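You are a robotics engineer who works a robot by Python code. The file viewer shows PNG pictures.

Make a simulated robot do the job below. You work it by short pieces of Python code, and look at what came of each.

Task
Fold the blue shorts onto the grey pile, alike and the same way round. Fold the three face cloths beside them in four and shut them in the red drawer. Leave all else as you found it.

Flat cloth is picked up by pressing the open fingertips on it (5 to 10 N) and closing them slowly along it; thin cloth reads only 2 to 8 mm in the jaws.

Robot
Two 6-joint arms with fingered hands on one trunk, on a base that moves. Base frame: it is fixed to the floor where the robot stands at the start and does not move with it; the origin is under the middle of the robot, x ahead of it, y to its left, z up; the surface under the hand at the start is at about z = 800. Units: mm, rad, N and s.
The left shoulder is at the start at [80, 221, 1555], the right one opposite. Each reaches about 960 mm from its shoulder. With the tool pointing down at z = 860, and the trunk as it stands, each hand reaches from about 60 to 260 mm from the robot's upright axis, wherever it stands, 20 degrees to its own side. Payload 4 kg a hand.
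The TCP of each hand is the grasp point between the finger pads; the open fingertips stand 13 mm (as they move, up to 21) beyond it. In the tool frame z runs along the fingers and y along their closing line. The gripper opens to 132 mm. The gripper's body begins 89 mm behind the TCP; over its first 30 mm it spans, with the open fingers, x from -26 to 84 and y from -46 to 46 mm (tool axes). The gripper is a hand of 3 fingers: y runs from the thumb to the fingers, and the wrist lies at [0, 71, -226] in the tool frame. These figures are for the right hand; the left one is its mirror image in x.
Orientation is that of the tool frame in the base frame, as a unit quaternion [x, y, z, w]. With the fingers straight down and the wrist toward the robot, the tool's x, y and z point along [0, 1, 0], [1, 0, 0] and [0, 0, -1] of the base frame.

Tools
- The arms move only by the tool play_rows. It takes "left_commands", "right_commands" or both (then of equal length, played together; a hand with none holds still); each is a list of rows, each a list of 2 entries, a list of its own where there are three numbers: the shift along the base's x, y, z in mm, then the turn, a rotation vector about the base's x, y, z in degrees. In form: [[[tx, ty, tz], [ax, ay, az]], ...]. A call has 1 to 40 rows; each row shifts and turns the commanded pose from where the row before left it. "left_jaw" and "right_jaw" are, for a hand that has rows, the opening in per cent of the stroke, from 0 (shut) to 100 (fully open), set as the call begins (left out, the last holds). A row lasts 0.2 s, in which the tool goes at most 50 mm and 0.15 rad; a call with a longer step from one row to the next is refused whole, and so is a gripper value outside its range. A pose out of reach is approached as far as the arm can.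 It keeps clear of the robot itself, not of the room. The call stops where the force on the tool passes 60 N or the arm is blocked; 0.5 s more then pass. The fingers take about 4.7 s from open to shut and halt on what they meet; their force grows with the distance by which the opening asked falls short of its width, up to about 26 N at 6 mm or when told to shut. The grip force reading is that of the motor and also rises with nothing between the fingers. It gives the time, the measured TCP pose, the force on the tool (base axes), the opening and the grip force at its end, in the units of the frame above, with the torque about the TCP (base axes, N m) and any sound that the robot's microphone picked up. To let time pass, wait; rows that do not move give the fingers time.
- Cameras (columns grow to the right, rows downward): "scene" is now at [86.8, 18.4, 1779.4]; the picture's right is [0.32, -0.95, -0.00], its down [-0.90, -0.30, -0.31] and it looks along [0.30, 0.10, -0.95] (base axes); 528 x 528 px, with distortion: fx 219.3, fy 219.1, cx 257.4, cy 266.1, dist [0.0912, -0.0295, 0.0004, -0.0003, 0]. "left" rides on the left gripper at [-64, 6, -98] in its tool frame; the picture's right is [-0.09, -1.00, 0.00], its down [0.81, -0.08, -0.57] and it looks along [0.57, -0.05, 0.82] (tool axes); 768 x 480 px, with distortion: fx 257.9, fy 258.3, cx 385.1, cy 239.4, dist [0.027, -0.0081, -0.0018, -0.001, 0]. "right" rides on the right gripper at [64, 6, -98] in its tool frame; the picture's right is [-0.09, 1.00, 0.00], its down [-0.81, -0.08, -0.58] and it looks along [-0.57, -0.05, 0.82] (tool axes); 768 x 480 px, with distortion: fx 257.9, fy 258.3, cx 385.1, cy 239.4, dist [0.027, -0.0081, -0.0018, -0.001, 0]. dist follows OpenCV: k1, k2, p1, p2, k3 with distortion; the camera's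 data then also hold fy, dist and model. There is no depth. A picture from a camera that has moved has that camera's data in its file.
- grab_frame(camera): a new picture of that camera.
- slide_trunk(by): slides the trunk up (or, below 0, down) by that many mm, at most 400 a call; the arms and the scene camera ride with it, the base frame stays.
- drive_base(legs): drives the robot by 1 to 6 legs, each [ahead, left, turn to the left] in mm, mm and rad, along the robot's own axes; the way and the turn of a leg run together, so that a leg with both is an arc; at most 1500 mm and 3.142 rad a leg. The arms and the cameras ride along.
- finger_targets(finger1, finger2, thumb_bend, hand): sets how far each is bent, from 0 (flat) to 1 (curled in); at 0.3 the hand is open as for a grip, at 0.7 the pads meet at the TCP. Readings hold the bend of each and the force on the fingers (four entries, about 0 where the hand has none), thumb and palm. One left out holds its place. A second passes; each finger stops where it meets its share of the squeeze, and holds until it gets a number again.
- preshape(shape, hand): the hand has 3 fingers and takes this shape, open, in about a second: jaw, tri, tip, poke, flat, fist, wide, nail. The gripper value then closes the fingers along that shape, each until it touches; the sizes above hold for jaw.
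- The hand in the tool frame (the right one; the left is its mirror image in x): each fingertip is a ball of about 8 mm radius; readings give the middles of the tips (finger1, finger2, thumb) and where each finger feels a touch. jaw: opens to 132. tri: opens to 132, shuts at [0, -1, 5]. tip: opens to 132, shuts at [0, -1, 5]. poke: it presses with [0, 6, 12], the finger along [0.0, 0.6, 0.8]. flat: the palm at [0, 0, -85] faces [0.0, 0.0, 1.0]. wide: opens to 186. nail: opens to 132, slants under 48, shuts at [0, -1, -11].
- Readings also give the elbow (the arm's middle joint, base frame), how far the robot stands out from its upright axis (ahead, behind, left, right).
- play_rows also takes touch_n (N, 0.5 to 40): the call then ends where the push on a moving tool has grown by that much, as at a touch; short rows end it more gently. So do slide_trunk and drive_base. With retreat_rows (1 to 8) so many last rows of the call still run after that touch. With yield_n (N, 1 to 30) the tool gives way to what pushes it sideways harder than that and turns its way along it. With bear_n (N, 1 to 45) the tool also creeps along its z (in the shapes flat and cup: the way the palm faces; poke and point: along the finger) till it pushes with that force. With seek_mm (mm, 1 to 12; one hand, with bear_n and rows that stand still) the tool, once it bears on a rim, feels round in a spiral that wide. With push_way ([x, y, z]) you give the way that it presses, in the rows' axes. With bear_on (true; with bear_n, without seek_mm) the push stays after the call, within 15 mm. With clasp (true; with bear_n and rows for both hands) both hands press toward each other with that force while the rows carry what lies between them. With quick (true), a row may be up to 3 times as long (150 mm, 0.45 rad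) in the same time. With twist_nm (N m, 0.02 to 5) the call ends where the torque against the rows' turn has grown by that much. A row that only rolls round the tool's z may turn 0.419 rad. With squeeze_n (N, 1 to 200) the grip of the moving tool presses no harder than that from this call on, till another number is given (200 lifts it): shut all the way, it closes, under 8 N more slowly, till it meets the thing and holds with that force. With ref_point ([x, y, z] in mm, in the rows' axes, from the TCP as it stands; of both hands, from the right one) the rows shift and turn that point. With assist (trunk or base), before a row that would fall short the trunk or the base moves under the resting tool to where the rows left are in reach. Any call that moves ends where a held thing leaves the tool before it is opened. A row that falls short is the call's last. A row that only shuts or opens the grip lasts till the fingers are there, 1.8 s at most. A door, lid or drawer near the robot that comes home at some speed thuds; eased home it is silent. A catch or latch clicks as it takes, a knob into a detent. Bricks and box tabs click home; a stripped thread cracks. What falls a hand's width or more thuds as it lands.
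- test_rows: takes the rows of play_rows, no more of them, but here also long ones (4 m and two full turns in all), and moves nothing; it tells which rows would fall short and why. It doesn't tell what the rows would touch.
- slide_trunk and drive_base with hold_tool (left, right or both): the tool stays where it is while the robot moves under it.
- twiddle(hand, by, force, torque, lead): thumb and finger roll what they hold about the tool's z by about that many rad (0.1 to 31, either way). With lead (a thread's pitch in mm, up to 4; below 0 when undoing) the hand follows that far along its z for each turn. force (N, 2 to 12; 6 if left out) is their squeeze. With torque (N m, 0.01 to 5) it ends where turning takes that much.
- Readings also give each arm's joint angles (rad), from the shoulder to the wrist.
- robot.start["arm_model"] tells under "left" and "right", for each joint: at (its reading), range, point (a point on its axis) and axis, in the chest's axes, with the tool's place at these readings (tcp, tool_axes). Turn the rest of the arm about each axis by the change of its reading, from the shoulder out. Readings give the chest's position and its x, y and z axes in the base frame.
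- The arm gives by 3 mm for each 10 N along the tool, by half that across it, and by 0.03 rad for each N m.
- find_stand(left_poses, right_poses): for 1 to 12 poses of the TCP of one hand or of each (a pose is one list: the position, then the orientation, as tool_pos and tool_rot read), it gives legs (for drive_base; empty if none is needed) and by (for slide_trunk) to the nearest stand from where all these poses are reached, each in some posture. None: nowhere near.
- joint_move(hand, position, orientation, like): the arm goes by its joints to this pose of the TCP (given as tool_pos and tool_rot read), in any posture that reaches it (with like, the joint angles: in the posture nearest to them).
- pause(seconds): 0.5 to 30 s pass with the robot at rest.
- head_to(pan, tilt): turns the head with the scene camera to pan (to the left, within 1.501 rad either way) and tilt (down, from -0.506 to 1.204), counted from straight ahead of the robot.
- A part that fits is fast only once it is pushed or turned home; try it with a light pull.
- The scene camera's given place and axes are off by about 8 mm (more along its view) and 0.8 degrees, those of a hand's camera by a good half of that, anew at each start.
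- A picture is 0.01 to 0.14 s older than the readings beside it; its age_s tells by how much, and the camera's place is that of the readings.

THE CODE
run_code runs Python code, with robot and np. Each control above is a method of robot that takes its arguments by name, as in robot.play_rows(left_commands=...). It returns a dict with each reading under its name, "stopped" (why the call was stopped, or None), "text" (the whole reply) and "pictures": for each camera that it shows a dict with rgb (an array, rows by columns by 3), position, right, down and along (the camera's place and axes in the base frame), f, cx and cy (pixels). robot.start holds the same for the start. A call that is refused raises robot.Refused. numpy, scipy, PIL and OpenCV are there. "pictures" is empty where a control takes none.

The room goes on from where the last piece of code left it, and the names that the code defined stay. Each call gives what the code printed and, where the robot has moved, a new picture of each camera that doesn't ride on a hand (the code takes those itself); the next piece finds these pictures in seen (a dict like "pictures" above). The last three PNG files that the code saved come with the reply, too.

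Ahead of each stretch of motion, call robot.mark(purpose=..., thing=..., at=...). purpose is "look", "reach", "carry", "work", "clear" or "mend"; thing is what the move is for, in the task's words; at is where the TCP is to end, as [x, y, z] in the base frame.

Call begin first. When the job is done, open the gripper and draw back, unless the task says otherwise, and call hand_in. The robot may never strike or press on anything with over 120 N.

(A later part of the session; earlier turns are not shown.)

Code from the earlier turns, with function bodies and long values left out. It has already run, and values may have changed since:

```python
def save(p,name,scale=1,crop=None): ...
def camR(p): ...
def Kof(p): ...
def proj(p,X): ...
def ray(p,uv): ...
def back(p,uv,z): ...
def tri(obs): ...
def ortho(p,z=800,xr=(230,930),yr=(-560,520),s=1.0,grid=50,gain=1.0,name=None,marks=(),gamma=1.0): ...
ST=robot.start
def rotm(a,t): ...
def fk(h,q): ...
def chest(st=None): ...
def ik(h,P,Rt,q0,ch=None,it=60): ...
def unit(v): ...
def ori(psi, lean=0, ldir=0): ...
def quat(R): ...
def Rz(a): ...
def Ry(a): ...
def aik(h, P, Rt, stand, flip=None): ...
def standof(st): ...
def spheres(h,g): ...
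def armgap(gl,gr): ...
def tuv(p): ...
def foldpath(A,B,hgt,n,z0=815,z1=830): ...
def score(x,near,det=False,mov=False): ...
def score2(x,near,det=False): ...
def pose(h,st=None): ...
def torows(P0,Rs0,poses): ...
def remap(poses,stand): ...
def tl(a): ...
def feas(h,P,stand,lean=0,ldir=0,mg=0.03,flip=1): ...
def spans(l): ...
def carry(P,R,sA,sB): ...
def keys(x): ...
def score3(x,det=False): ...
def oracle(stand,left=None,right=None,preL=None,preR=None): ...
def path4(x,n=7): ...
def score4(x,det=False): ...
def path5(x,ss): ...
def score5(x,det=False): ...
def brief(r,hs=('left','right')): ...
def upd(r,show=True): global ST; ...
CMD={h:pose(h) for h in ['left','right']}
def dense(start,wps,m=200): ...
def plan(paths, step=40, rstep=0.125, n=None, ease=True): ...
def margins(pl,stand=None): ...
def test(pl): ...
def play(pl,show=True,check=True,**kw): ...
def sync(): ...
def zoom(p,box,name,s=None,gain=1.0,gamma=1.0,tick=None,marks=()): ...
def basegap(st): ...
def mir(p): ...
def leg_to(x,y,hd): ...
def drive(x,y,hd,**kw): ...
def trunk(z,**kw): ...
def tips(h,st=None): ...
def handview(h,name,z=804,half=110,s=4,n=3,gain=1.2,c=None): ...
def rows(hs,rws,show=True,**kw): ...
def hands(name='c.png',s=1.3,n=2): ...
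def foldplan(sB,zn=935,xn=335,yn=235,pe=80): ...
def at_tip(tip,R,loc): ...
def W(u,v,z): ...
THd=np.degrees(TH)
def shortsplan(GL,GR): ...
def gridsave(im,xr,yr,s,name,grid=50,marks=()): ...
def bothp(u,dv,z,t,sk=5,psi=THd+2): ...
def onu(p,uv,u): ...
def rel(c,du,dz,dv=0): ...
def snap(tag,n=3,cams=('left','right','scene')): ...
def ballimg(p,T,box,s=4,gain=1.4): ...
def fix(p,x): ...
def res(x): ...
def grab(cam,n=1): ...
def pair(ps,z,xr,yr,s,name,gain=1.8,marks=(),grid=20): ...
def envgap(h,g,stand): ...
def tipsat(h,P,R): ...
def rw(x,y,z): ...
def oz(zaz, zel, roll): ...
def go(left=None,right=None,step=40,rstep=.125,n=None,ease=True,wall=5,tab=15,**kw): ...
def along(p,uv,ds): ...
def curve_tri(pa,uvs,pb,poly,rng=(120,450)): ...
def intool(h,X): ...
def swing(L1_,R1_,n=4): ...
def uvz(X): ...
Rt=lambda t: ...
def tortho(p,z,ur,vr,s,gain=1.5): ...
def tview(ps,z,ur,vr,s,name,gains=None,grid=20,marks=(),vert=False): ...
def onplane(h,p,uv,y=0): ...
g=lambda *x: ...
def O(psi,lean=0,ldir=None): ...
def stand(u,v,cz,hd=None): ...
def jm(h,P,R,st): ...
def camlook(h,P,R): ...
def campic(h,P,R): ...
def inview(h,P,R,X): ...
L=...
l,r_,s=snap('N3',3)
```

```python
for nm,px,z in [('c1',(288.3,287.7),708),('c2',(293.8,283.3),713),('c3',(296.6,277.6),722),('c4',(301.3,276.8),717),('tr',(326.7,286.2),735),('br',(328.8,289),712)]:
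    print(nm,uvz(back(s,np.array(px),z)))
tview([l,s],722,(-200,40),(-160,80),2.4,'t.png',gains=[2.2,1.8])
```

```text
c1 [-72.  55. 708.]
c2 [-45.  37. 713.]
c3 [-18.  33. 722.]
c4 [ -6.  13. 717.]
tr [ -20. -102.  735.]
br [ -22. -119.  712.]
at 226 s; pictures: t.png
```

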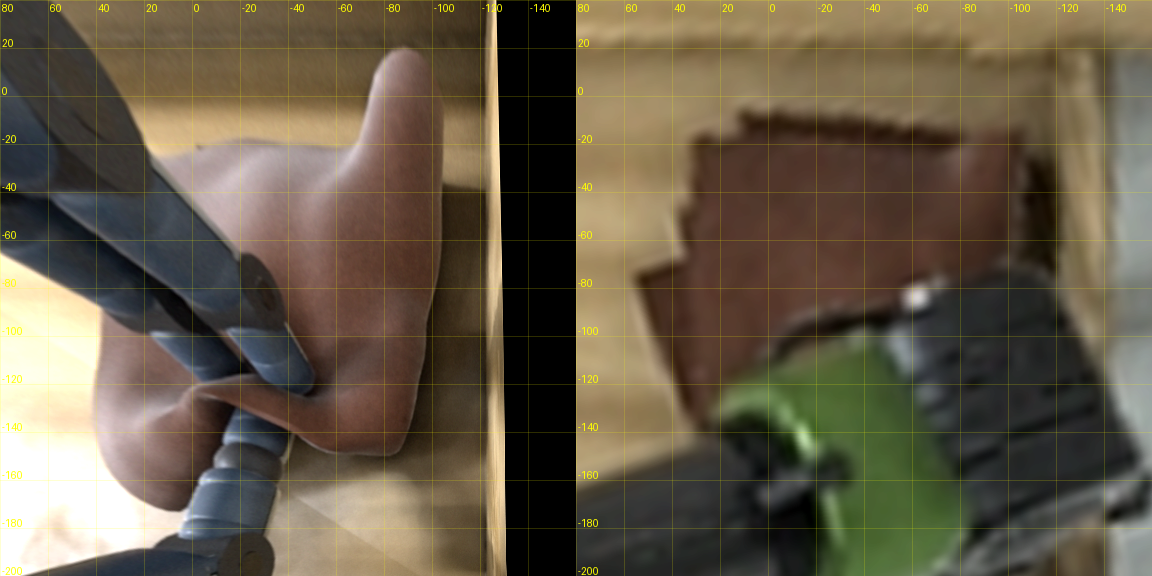

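```python
robot.mark(purpose='work',thing='brown face cloth',at=W(-133,-18,742).tolist())
r=go(left=[(W(-130,-30,743),O(2,31)),(W(-133,-18,742),O(5,30))],n=5,tab=-50)
l,r_,s=snap('N4',4)
zoom(s,(260,250,350,340),'s.png',s=11,gain=1.8)
tview([l,s],722,(-200,40),(-140,100),2.4,'t.png',gains=[2.2,1.8])
```

```text
{'left': {'jm': 0.64, 'tab': 130, 'wall': 328, 'dq': 0.03}, 'gap': 81, 'n': 5}
t 227.2 stopped: None | stand [-135.0, 142.8, -0.095, 1470.1]
  left [129.1, -5.6, 743.6] F [0.2, -2.0, 2.2] gap 7.5 grip 25.9 ff [0.0, 0.1, 0.0, 0.0, 0.0, 0.0] q [-1.169, 0.045, 0.0, 1.272, 0.171, -1.37, 1.216]
  right [321.1, -236.9, 890.5] F [-1.6, 0.2, -1.5] gap 37.4 grip 0.0 ff [0.1, 0.1, 0.0, 0.0, 0.1, 0.0] q [0.689, -0.115, 0.0, 1.642, 0.997, -1.684, 0.316]
  > left joints allow a turn about the tool's z of: [4.538, -1.396]
at 227 s; pictures: scene, s.png, t.png
```

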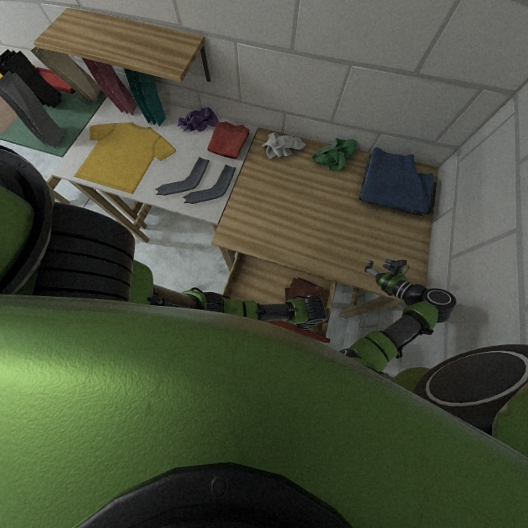

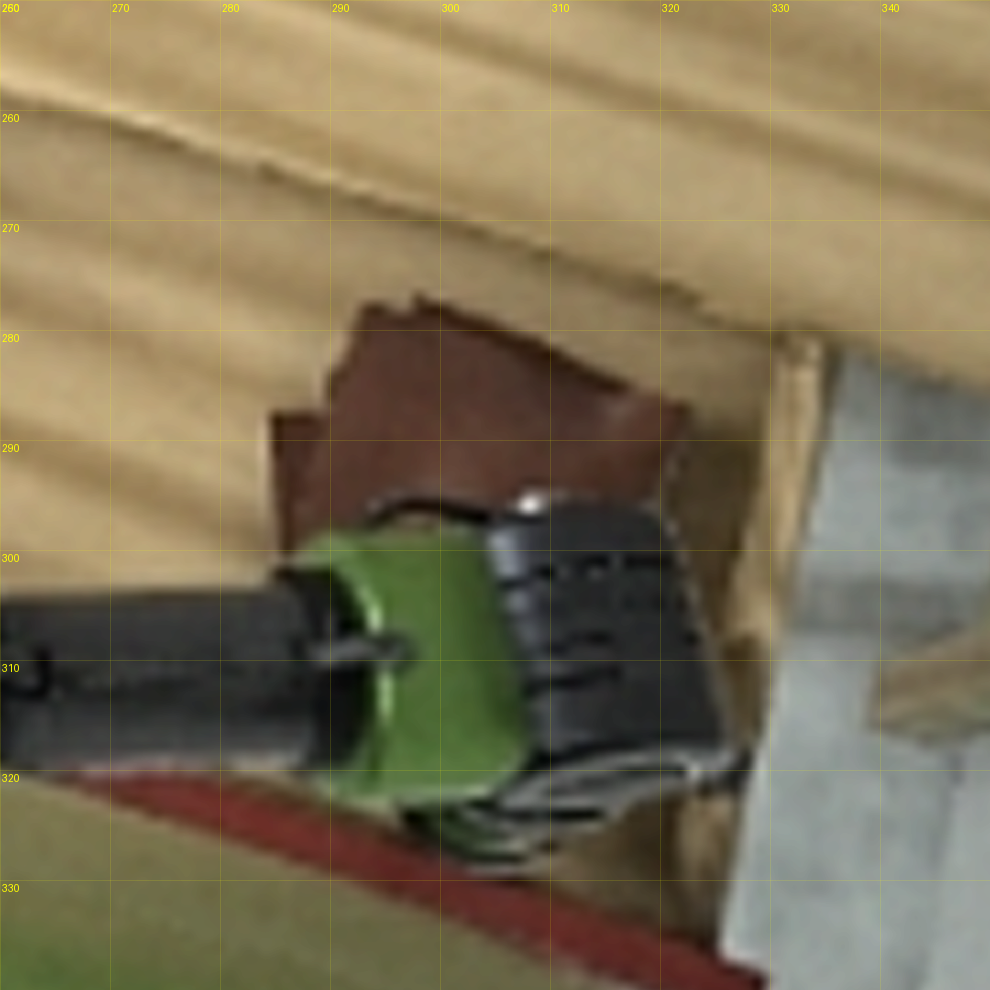

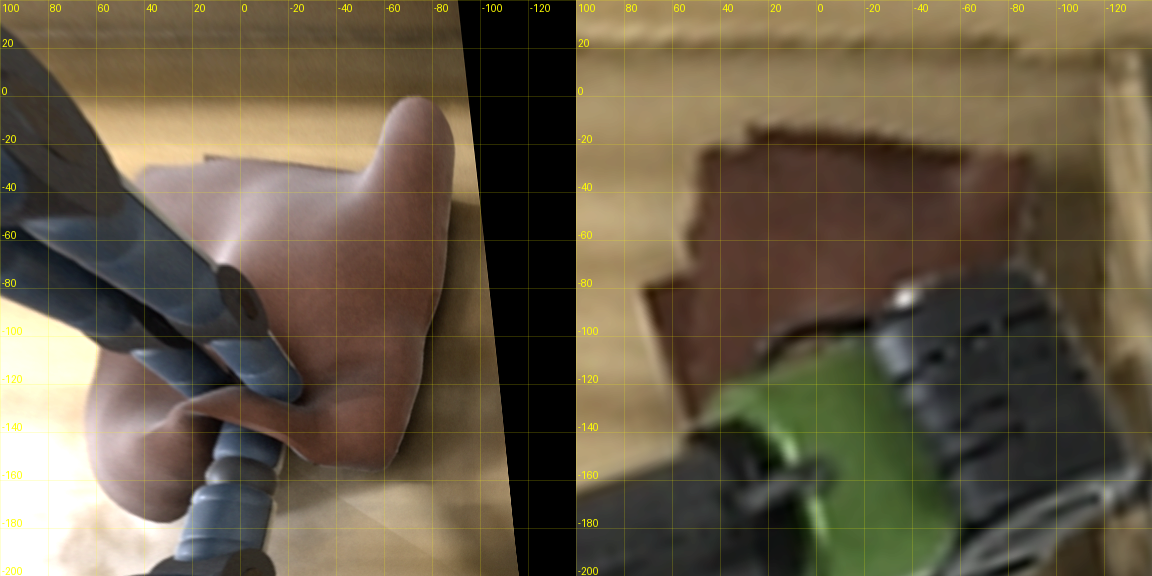

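```python
st=standof(ST)
for P,R in [(W(-100,-25,820),O(0,25)),(W(-60,-30,900),O(0,25)),(W(20,-35,955),O(0,20)),(W(150,-40,950),O(0,0)),(W(150,-40,950),O(0,10)),(W(150,-40,950),O(0,20)),(W(130,-40,925),O(0,20)),(W(90,-40,900),O(0,40)),(W(50,-40,865),O(0,60)),(W(20,-40,836),O(0,70)),(W(-20,-40,825),O(0,70))]:
    a=aik('left',P,R,st,1)[0]; print(uvz(P),round(a[0],2),np.round(a[1],2),np.round(envgap('left',a[2],st)), round(armgap(a[2],aik('right',*CMD['right'],st,1)[0][2])))
```

```text
[-100.  -25.  820.] 0.32 [-1.04  0.07  0.    1.48  0.23 -1.68  1.05] [139. 341.  48.] 93
[-60. -30. 900.] 0.09 [-0.97  0.13  0.    1.64  0.23 -1.91  1.03] [185. 336.  55.] 101
[ 20. -35. 955.] -0.08 [-0.81  0.34  0.    1.53  0.29 -2.09  0.92] [224. 331.  70.] 95
[150. -40. 950.] -0.07 [-0.58  1.05  0.    0.21  0.38 -1.86  0.58] [227. 326. 139.] 126
[150. -40. 950.] 0.04 [-0.62  0.78  0.    0.76  0.32 -1.97  0.68] [225. 326. 116.] 115
[150. -40. 950.] 0.07 [-0.66  0.64  0.    1.02  0.23 -1.94  0.71] [219. 326. 101.] 105
[130. -40. 925.] 0.11 [-0.68  0.59  0.    1.04  0.23 -1.9   0.72] [194. 326.  95.] 91
[ 90. -40. 900.] 0.35 [-0.83  0.31  0.    1.35  0.   -1.66  0.83] [148. 326.  68.] 66
[ 50. -40. 865.] 0.7 [-1.02  0.14  0.    1.35 -0.3  -1.31  1.07] [ 85. 326.  51.] 72
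[ 20. -40. 836.] 0.73 [-1.14  0.11  0.    1.21 -0.52 -1.14  1.32] [ 62. 326.  34.] 83
[-20. -40. 825.] 0.63 [-1.23  0.08  0.    1.21 -0.54 -1.16  1.42] [ 88. 326.  23.] 69
at 227 s; pictures: none, as the robot has not moved
```

```python
robot.mark(purpose='mend',thing='brown face cloth',at=W(-45,-35,862).tolist())
r=go(left=[(W(-122,-22,790),O(2,30)),(W(-92,-30,835),O(0,24)),(W(-45,-35,862),O(0,15))],step=20,rstep=.1,tab=-50)
l,r_,s=snap('N5',4)
zoom(s,(270,240,360,330),'s.png',s=11,gain=1.8)
zoom(l,(150,20,560,400),'l.png',s=2.6,gain=2.0,gamma=.9)
save(r_,'r.png',1.5)
```

```text
{'left': {'jm': 0.1, 'tab': 132, 'wall': 331, 'dq': 0.07}, 'gap': 73, 'n': 10}
t 229.7 stopped: None | stand [-134.2, 142.5, -0.095, 1470.1]
  left [215.1, -30.3, 863.6] F [-0.2, -0.2, 0.7] gap 7.6 grip 26.1 ff [0.0, 0.0, 0.0, 0.1, 0.1, 0.1] q [-0.883, 0.223, 0.0, 1.421, 0.353, -1.908, 0.958]
  right [321.1, -236.9, 890.5] F [-1.9, 0.1, -1.1] gap 37.4 grip 0.2 ff [0.0, 0.0, 0.0, 0.0, 0.0, 0.1] q [0.689, -0.117, 0.0, 1.646, 0.997, -1.684, 0.316]
  > left joints allow a turn about the tool's z of: [0.175, -1.92]
at 231 s; pictures: scene, s.png, l.png, r.png
```

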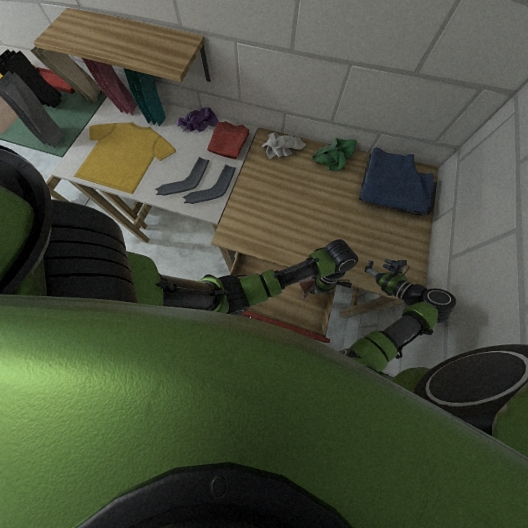

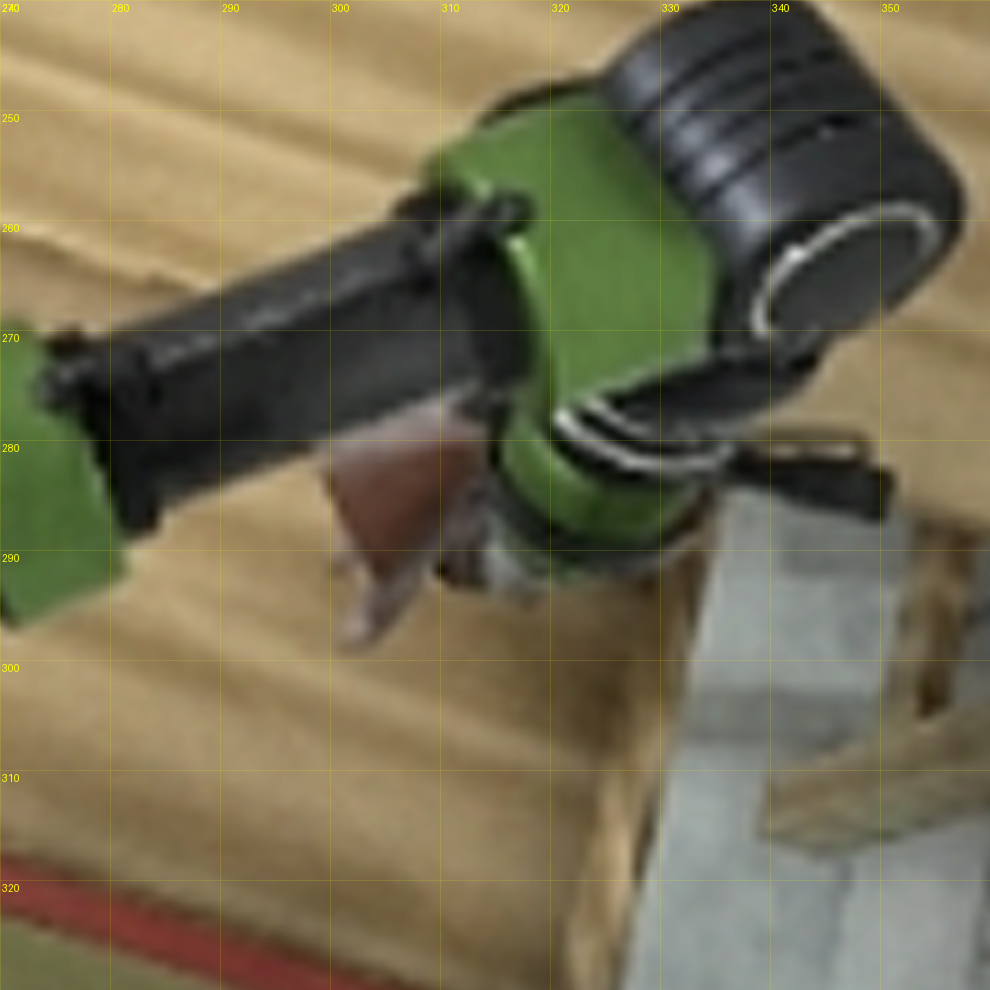

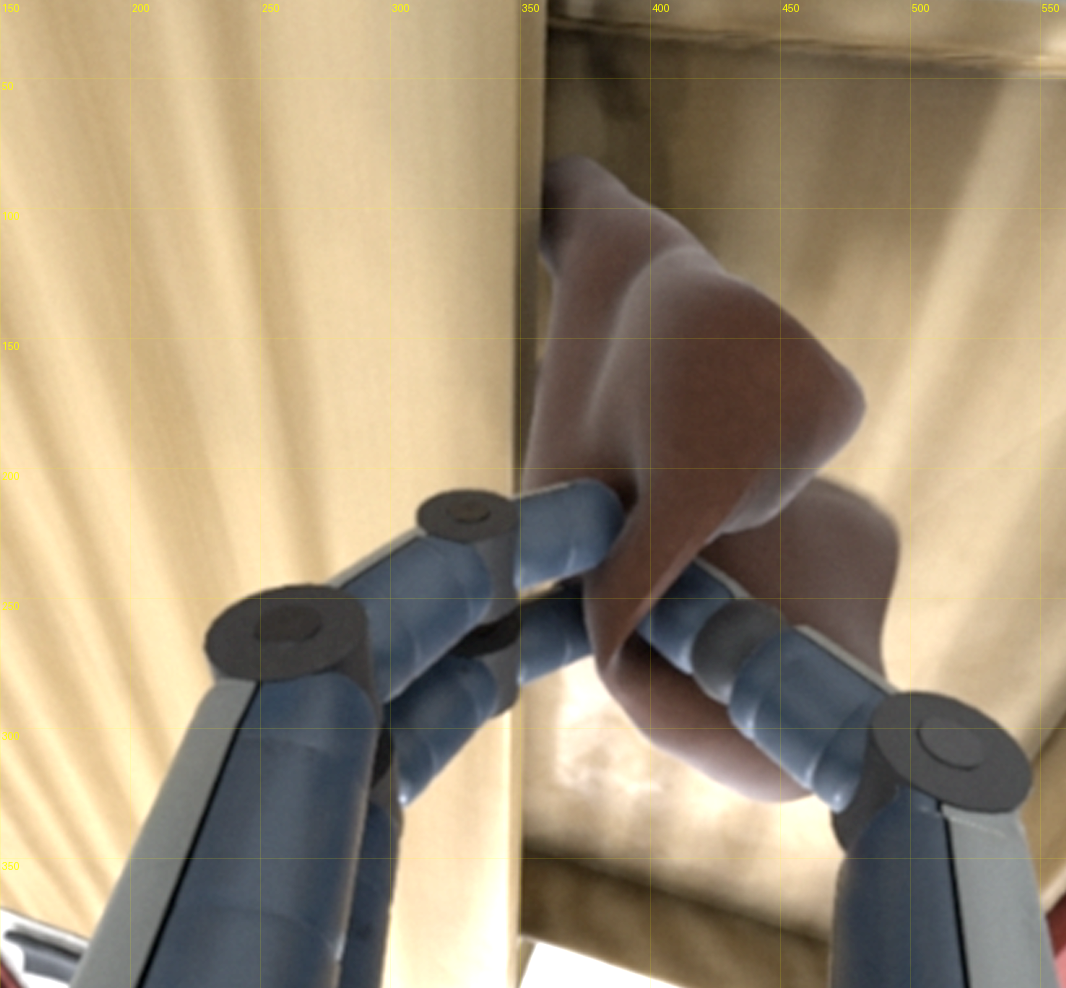

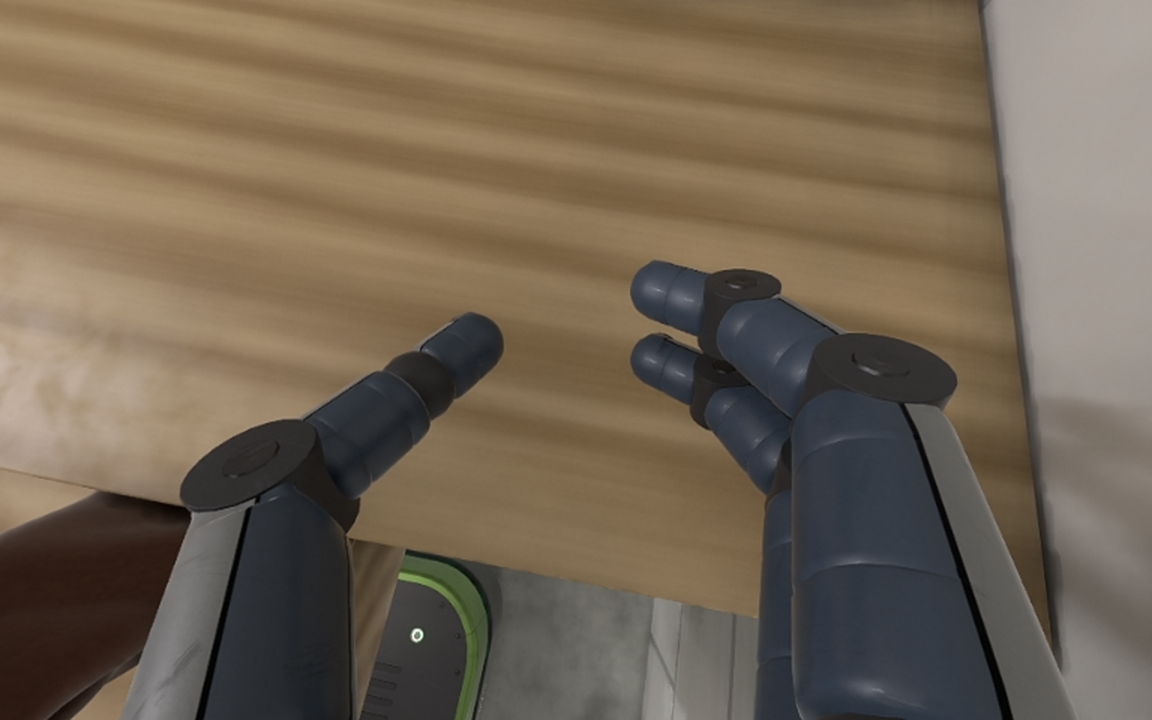

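```python
def OL(psi,lean): return ori(THd+psi,lean,THd)
for cz in (1470,1520):
  st=(standof(ST)[0],standof(ST)[1],standof(ST)[2],cz); print(cz)
  for P,R in [(W(-45,-30,900),OL(-30,18)),(W(-40,-20,945),OL(-60,25)),(W(10,-15,965),OL(-90,25)),(W(80,-20,965),OL(-130,25)),(W(150,-30,958),OL(-165,22)),(W(190,-40,950),OL(-180,20)),(W(150,-40,925),OL(-180,35)),(W(105,-40,890),OL(-180,50)),(W(60,-40,858),OL(-180,60)),(W(15,-40,840),OL(-180,62)),(W(-70,-40,805),OL(-180,48)),(W(-128,-40,738),OL(-180,30))]:
    a=aik('left',P,R,st,1)[0]; print(uvz(P),round(a[0],2),np.round(a[1],2),np.round(envgap('left',a[2],st)), round(armgap(a[2],aik('right',*CMD['right'],st,1)[0][2])))
```

```text
1470
[-45. -30. 900.] -0.16 [-0.95  0.26  0.    1.46  0.06 -2.17  0.51] [180. 341.  55.] 106
[-40. -20. 945.] -0.29 [-1.05  0.24  0.    1.58 -0.42 -2.29 -0.06] [217. 325.  42.] 92
[ 10. -15. 965.] -0.14 [-1.03  0.28  0.    1.55 -0.82 -2.15 -0.73] [216. 320.  46.] 103
[ 80. -20. 965.] 0.33 [-0.96  0.29  0.    1.48 -1.04 -1.68 -1.35] [210. 332.  54.] 123
[150. -30. 958.] 0.83 [-0.84  0.33  0.    1.39 -0.95 -1.18 -1.88] [219. 358.  67.] 136
[190. -40. 950.] 0.86 [-0.76  0.41  0.    1.27 -0.82 -0.96 -2.14] [219. 366.  76.] 144
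[150. -40. 925.] 0.98 [-0.89  0.25  0.    1.29 -1.26 -0.9  -1.74] [179. 366.  62.] 114
[105. -40. 890.] 0.72 [-1.03  0.19  0.    1.11 -1.74 -1.05 -1.25] [122. 366.  47.] 97
[ 60. -40. 858.] 0.33 [-1.15  0.23  0.    0.82 -1.95 -1.31 -0.96] [ 76. 366.  31.] 101
[ 15. -40. 840.] 0.2 [-1.26  0.25  0.    0.69 -1.93 -1.45 -0.88] [ 76. 366.  14.] 111
[-70. -40. 805.] 0.43 [-1.44  0.13  0.    0.93 -1.61 -1.44 -1.06] [120. 366. -15.] 89
[-128.  -40.  738.] 0.39 [-1.48  0.14  0.    0.9  -1.31 -1.32 -1.09] [129. 366. -24.] 89
1520
[-45. -30. 900.] -0.02 [-0.95  0.27  0.    1.31  0.06 -2.02  0.5 ] [180. 341.  55.] 107
[-40. -20. 945.] -0.16 [-1.05  0.23  0.    1.45 -0.37 -2.16  0.01] [217. 325.  42.] 79
[ 10. -15. 965.] -0.04 [-1.03  0.27  0.    1.42 -0.76 -2.05 -0.62] [216. 320.  46.] 90
[ 80. -20. 965.] 0.41 [-0.96  0.29  0.    1.33 -1.03 -1.6  -1.22] [210. 332.  54.] 113
[150. -30. 958.] 0.91 [-0.84  0.34  0.    1.23 -1.01 -1.1  -1.74] [219. 358.  67.] 136
[190. -40. 950.] 0.7 [-0.76  0.42  0.    1.1  -0.91 -0.86 -2.  ] [219. 366.  76.] 144
[150. -40. 925.] 0.69 [-0.89  0.28  0.    1.1  -1.39 -0.87 -1.54] [179. 366.  62.] 114
[105. -40. 890.] 0.33 [-1.03  0.27  0.    0.82 -1.84 -1.09 -1.03] [122. 366.  46.] 97
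[ 60. -40. 858.] -0.09 [-1.15  0.48  0.    0.21 -2.01 -1.45 -0.62] [ 76. 366.  28.] 101
[ 15. -40. 840.] -0.22 [-1.26  0.44  0.    0.21 -1.95 -1.56 -0.61] [ 76. 366.  10.] 97
[-70. -40. 805.] 0.03 [-1.44  0.35  0.    0.39 -1.65 -1.46 -0.74] [120. 366. -20.] 95
[-128.  -40.  738.] -0.01 [-1.48  0.43  0.    0.21 -1.43 -1.24 -0.68] [129. 366. -33.] 80
at 231 s; pictures: none, as the robot has not moved
```

```python
def OD(psi,lean,ld): return ori(THd+psi,lean,THd+ld)
L=[(W(-52,-30,915),OD(-25,27,-35)),(W(-45,-22,955),OD(-60,30,-50)),(W(15,-18,968),OD(-100,25,-50)),(W(90,-25,968),OD(-140,20,-35)),(W(165,-35,960),OD(-170,20,-10)),(W(205,-40,952),OD(-180,20,0))]
pl=plan({'left':L},step=30,rstep=.14);print(margins(pl));print(test(pl))
```

```text
{'left': {'jm': -0.1, 'tab': 151, 'wall': 334, 'dq': 0.16}, 'gap': 87, 'n': 26}
left hand would fall short: row 6, 7, 8, 9, 10, 11 (row 6: joint 5 at its end (1 is at the shoulder); short by 8.0 mm and 0.07 rad; another posture of the arm reaches the last pose; with assist the robot looks for a place from which the rows are in reach)
at 231 s; pictures: scene
```

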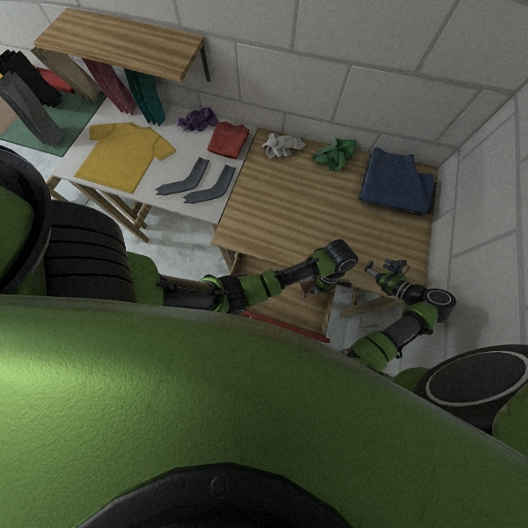

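```python
L=[(W(-72,-27,872),OD(-35,26,-40)),(W(-90,-22,888),OD(-80,28,-55)),(W(-78,-20,930),OD(-118,27,-55)),(W(-15,-25,968),OD(-145,22,-40)),(W(95,-32,968),OD(-168,20,-15)),(W(205,-40,952),OD(-180,20,0))]
pl=plan({'left':L},step=30,rstep=.14);m=margins(pl);print(m);t=test(pl);print(t)
if 'every row' in t:
    robot.mark(purpose='mend',thing='brown face cloth',at=W(205,-40,952).tolist())
    r=play(pl,check=False)
    l,r_,s=snap('N6',4)
    zoom(s,(290,180,380,270),'s.png',s=11,gain=1.8)
    zoom(l,(200,20,610,400),'l.png',s=2.6,gain=2.0,gamma=.9)
    save(r_,'r.png',1.5)
```

```text
{'left': {'jm': 0.07, 'tab': 145, 'wall': 334, 'dq': 0.15}, 'gap': 87, 'n': 28}
every row is in reach
t 237.1 stopped: None | stand [-133.9, 142.4, -0.095, 1470.1]
  left [463.3, -59.9, 953.8] F [7.1, 4.0, -1.9] gap 7.6 grip 25.4 ff [0.1, 0.1, 0.0, 0.0, 0.0, 0.0] q [-0.75, 0.429, 0.0, 1.246, -0.817, -0.955, -2.155]
  right [320.9, -236.9, 890.6] F [-1.9, 0.0, -1.4] gap 37.4 grip 0.0 ff [0.0, 0.0, 0.1, 0.1, 0.1, 0.1] q [0.691, -0.117, 0.0, 1.646, 0.998, -1.684, 0.316]
  > left joints allow a turn about the tool's z of: [0.524, -5.411]
at 239 s; pictures: scene, s.png, l.png, r.png
```

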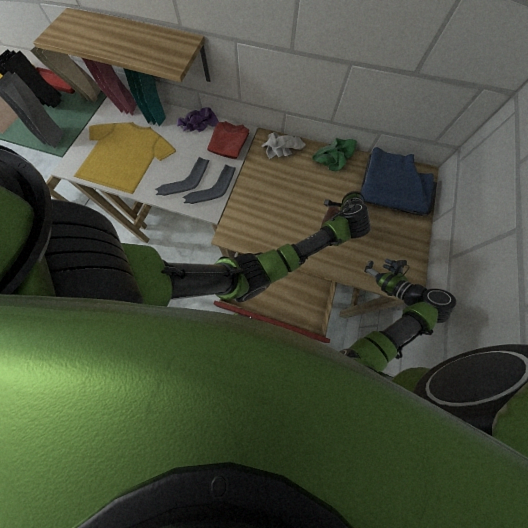

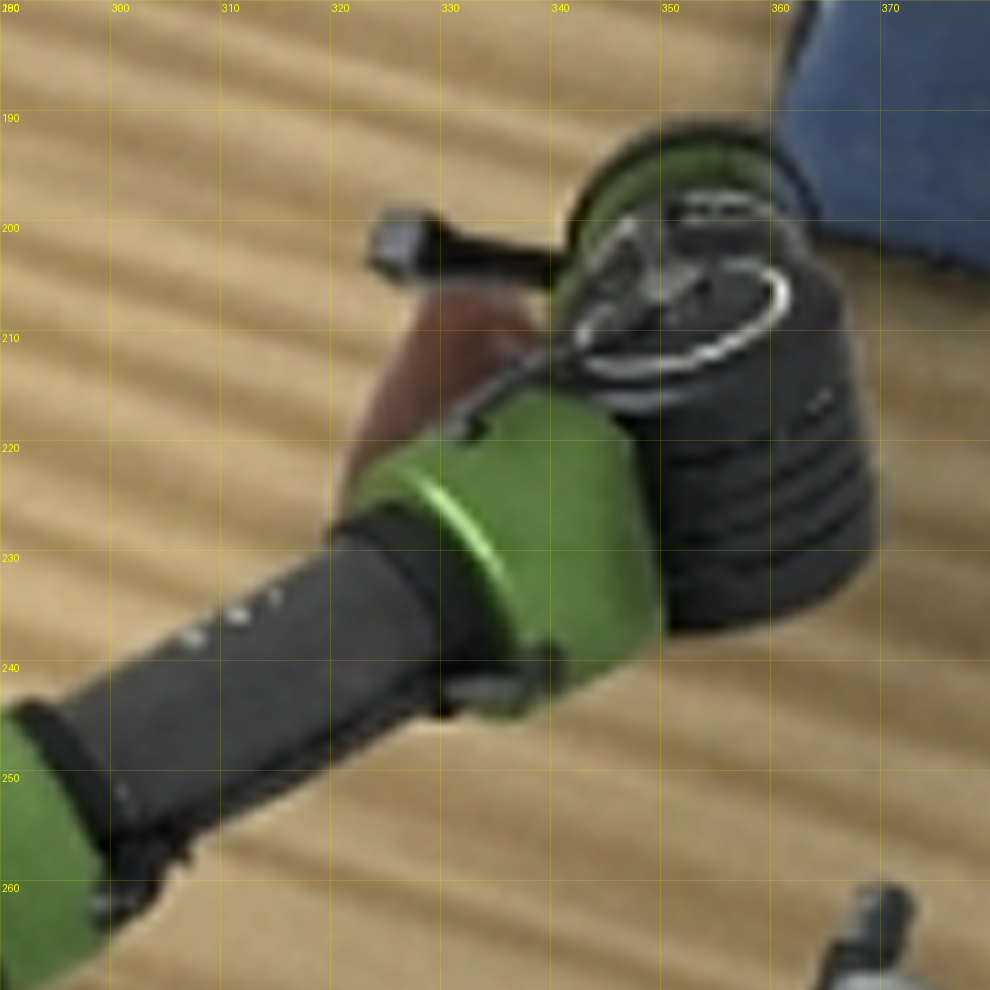

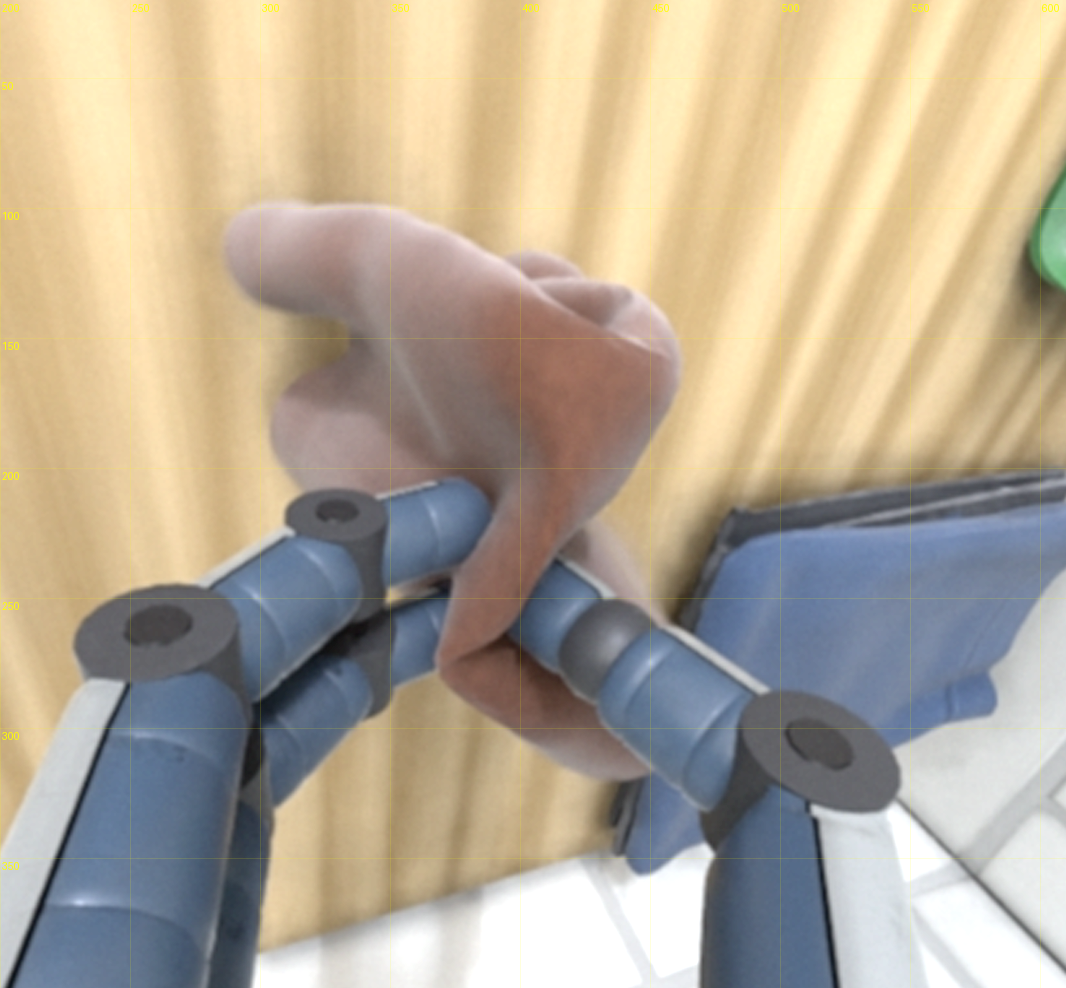

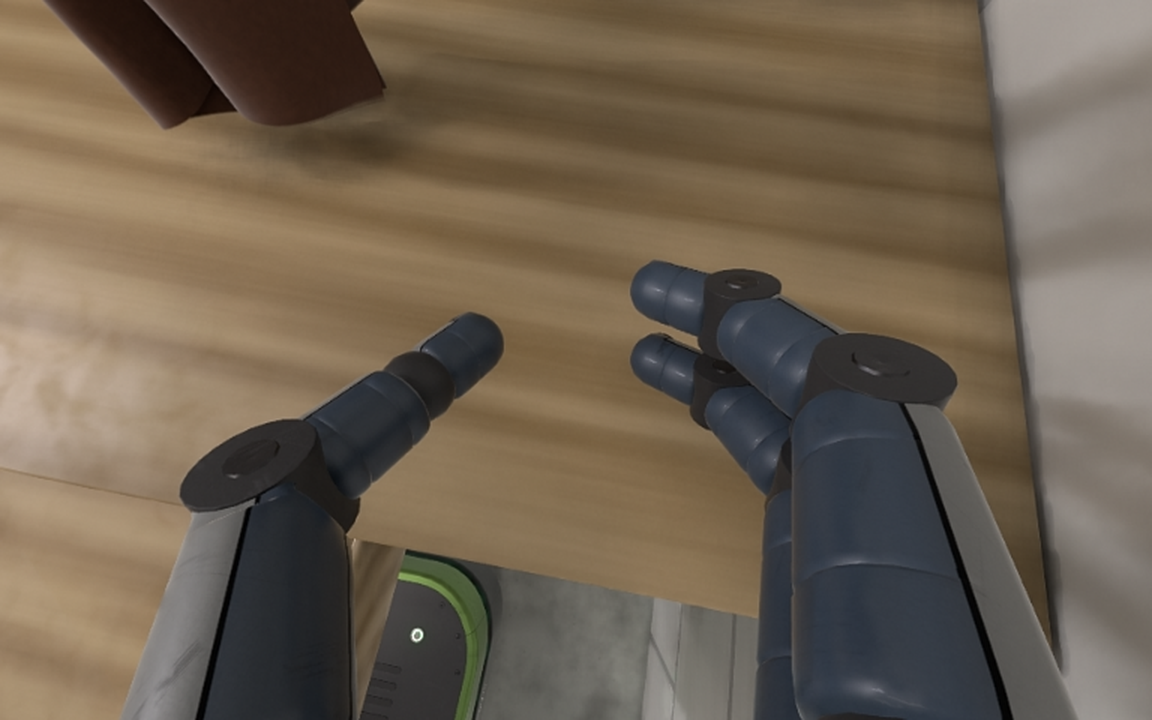

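```python
robot.mark(purpose='mend',thing='brown face cloth',at=W(20,-40,842).tolist())
L=[(W(172,-40,928),OL(-180,34)),(W(128,-40,897),OL(-180,48)),(W(75,-40,864),OL(-180,59)),(W(20,-40,842),OL(-180,62))]
r=go(left=L,step=22,rstep=.1)
l,r_,s=snap('N7',4)
tview([l,r_,s],822,(-60,180),(-160,80),2.4,'t.png',gains=[1.5,1.4,1.6])
zoom(l,(200,20,610,400),'l.png',s=2.6,gain=2.0,gamma=.9)
zoom(r_,(0,110,300,410),'r.png',s=3.4,gain=1.7,gamma=.85)
```

```text
{'left': {'jm': 0.21, 'tab': 71, 'wall': 365, 'dq': 0.18}, 'gap': 96, 'n': 13}
t 241.8 stopped: None | stand [-134.7, 142.4, -0.095, 1470.1]
  left [279.8, -41.7, 843.3] F [6.7, 1.8, -3.3] gap 7.8 grip 26.3 ff [0.0, 0.0, 0.0, 0.1, 0.1, 0.0] q [-1.255, 0.237, 0.0, 0.723, -1.927, -1.442, -0.908]
  right [321.3, -237.1, 890.4] F [-2.0, 0.2, -1.5] gap 37.4 grip 0.1 ff [0.0, 0.0, 0.0, 0.0, 0.0, 0.1] q [0.689, -0.115, 0.0, 1.642, 0.997, -1.684, 0.316]
  > left joints allow a turn about the tool's z of: [1.396, -4.363]
at 242 s; pictures: scene, t.png, l.png, r.png
```

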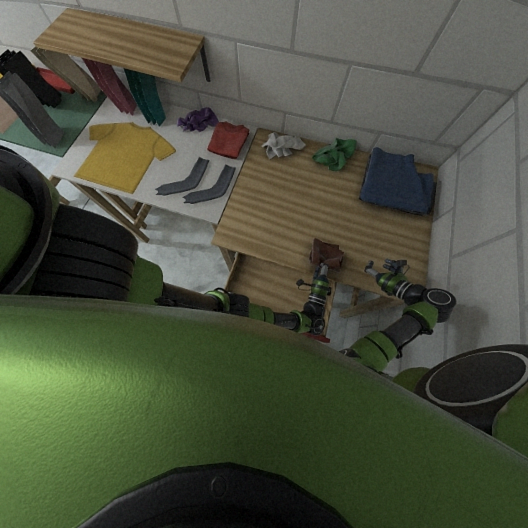

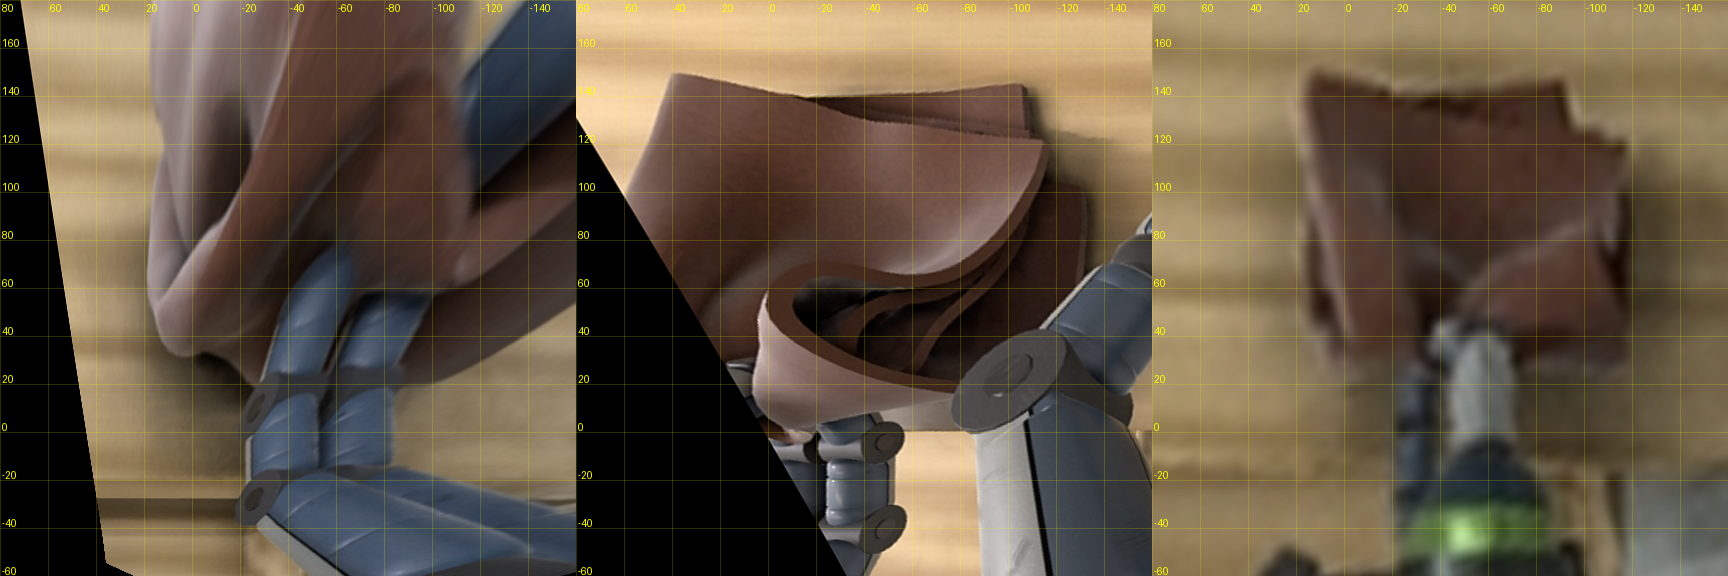

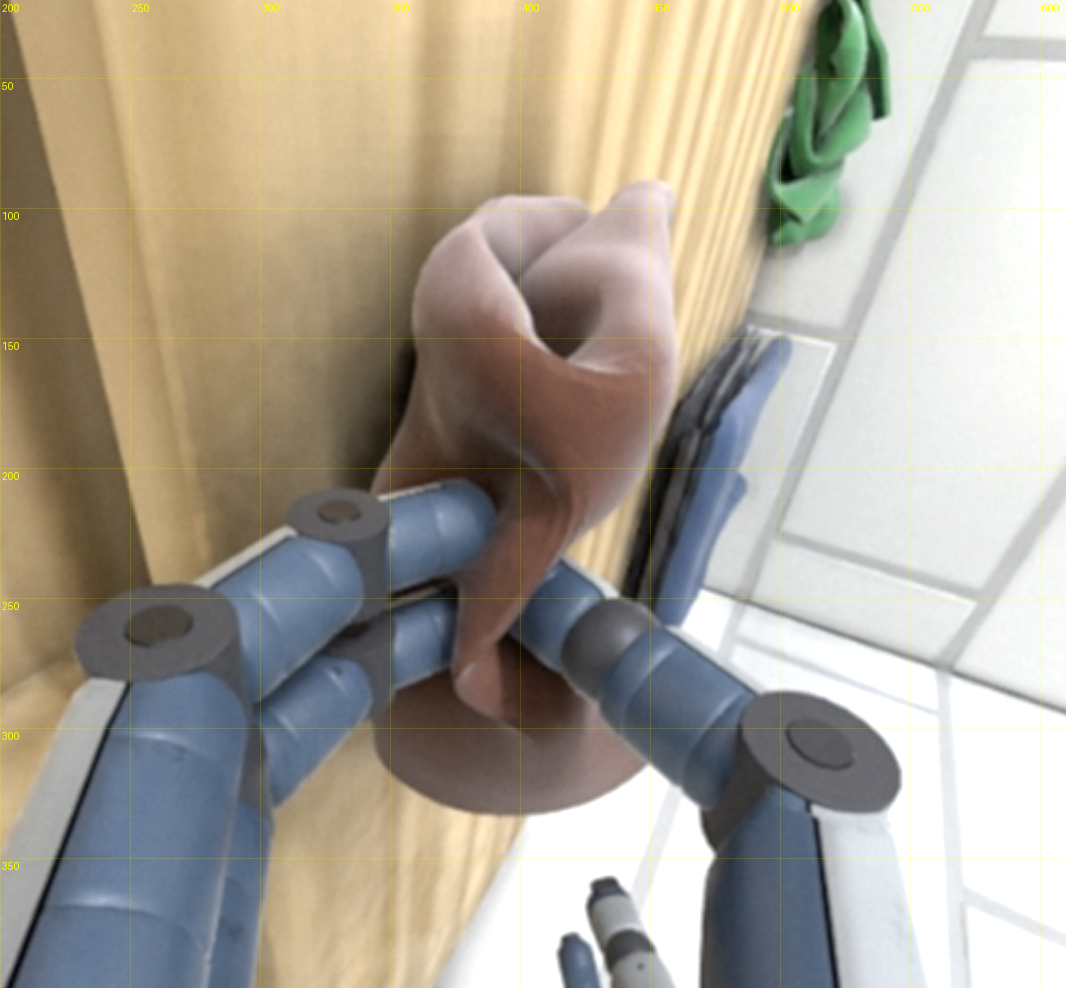

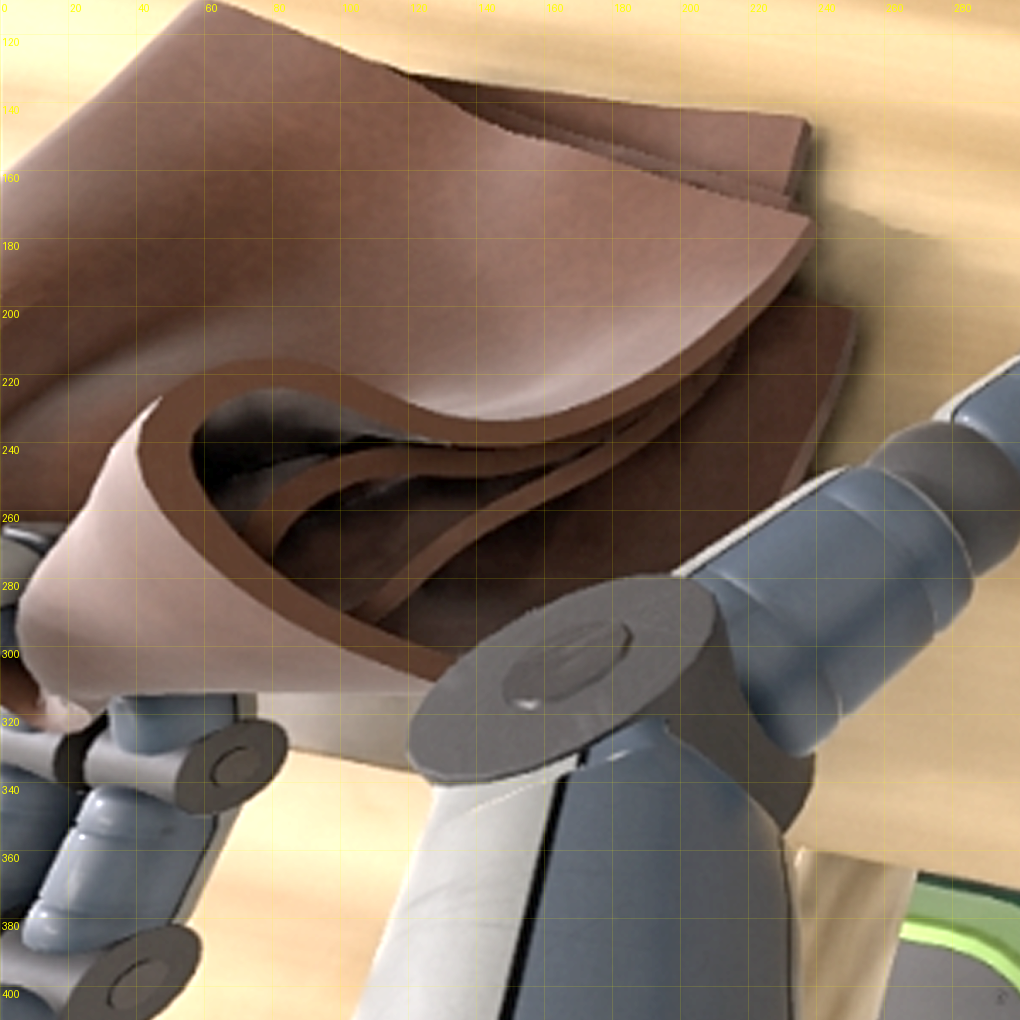

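```python
robot.mark(purpose='carry',thing='brown face cloth',at=W(-124,-33,739).tolist())
L=[(W(-25,-36,833),OL(-180,58)),(W(-70,-33,808),OL(-180,52)),(W(-98,-33,772),OL(-180,44)),(W(-112,-33,748),OL(-180,36)),(W(-124,-33,739),OL(-180,32))]
r=go(left=L,step=18,rstep=.1,tab=-50)
l,r_,s=snap('N8',4)
tview([l,s],722,(-200,40),(-160,80),2.4,'t.png',gains=[2.2,1.8])
zoom(l,(200,20,610,400),'l.png',s=2.6,gain=2.0,gamma=.9)
```

```text
{'left': {'jm': 0.24, 'tab': 78, 'wall': 366, 'dq': 0.07}, 'gap': 96, 'n': 13}
t 245.1 stopped: None | stand [-135.2, 142.6, -0.095, 1470.1]
  left [136.4, -21.5, 740.9] F [7.8, 3.4, -1.9] gap 7.6 grip 26.1 ff [0.0, 0.0, 0.0, 0.1, 0.1, 0.1] q [-1.494, 0.131, 0.0, 0.901, -1.333, -1.353, -1.072]
  right [321.0, -237.0, 890.4] F [-2.3, 0.1, -1.5] gap 37.4 grip 0.0 ff [0.0, 0.0, 0.0, 0.0, 0.1, 0.0] q [0.689, -0.115, 0.0, 1.642, 0.997, -1.684, 0.316]
  > left joints allow a turn about the tool's z of: [1.396, -4.538]
at 245 s; pictures: scene, t.png, l.png
```

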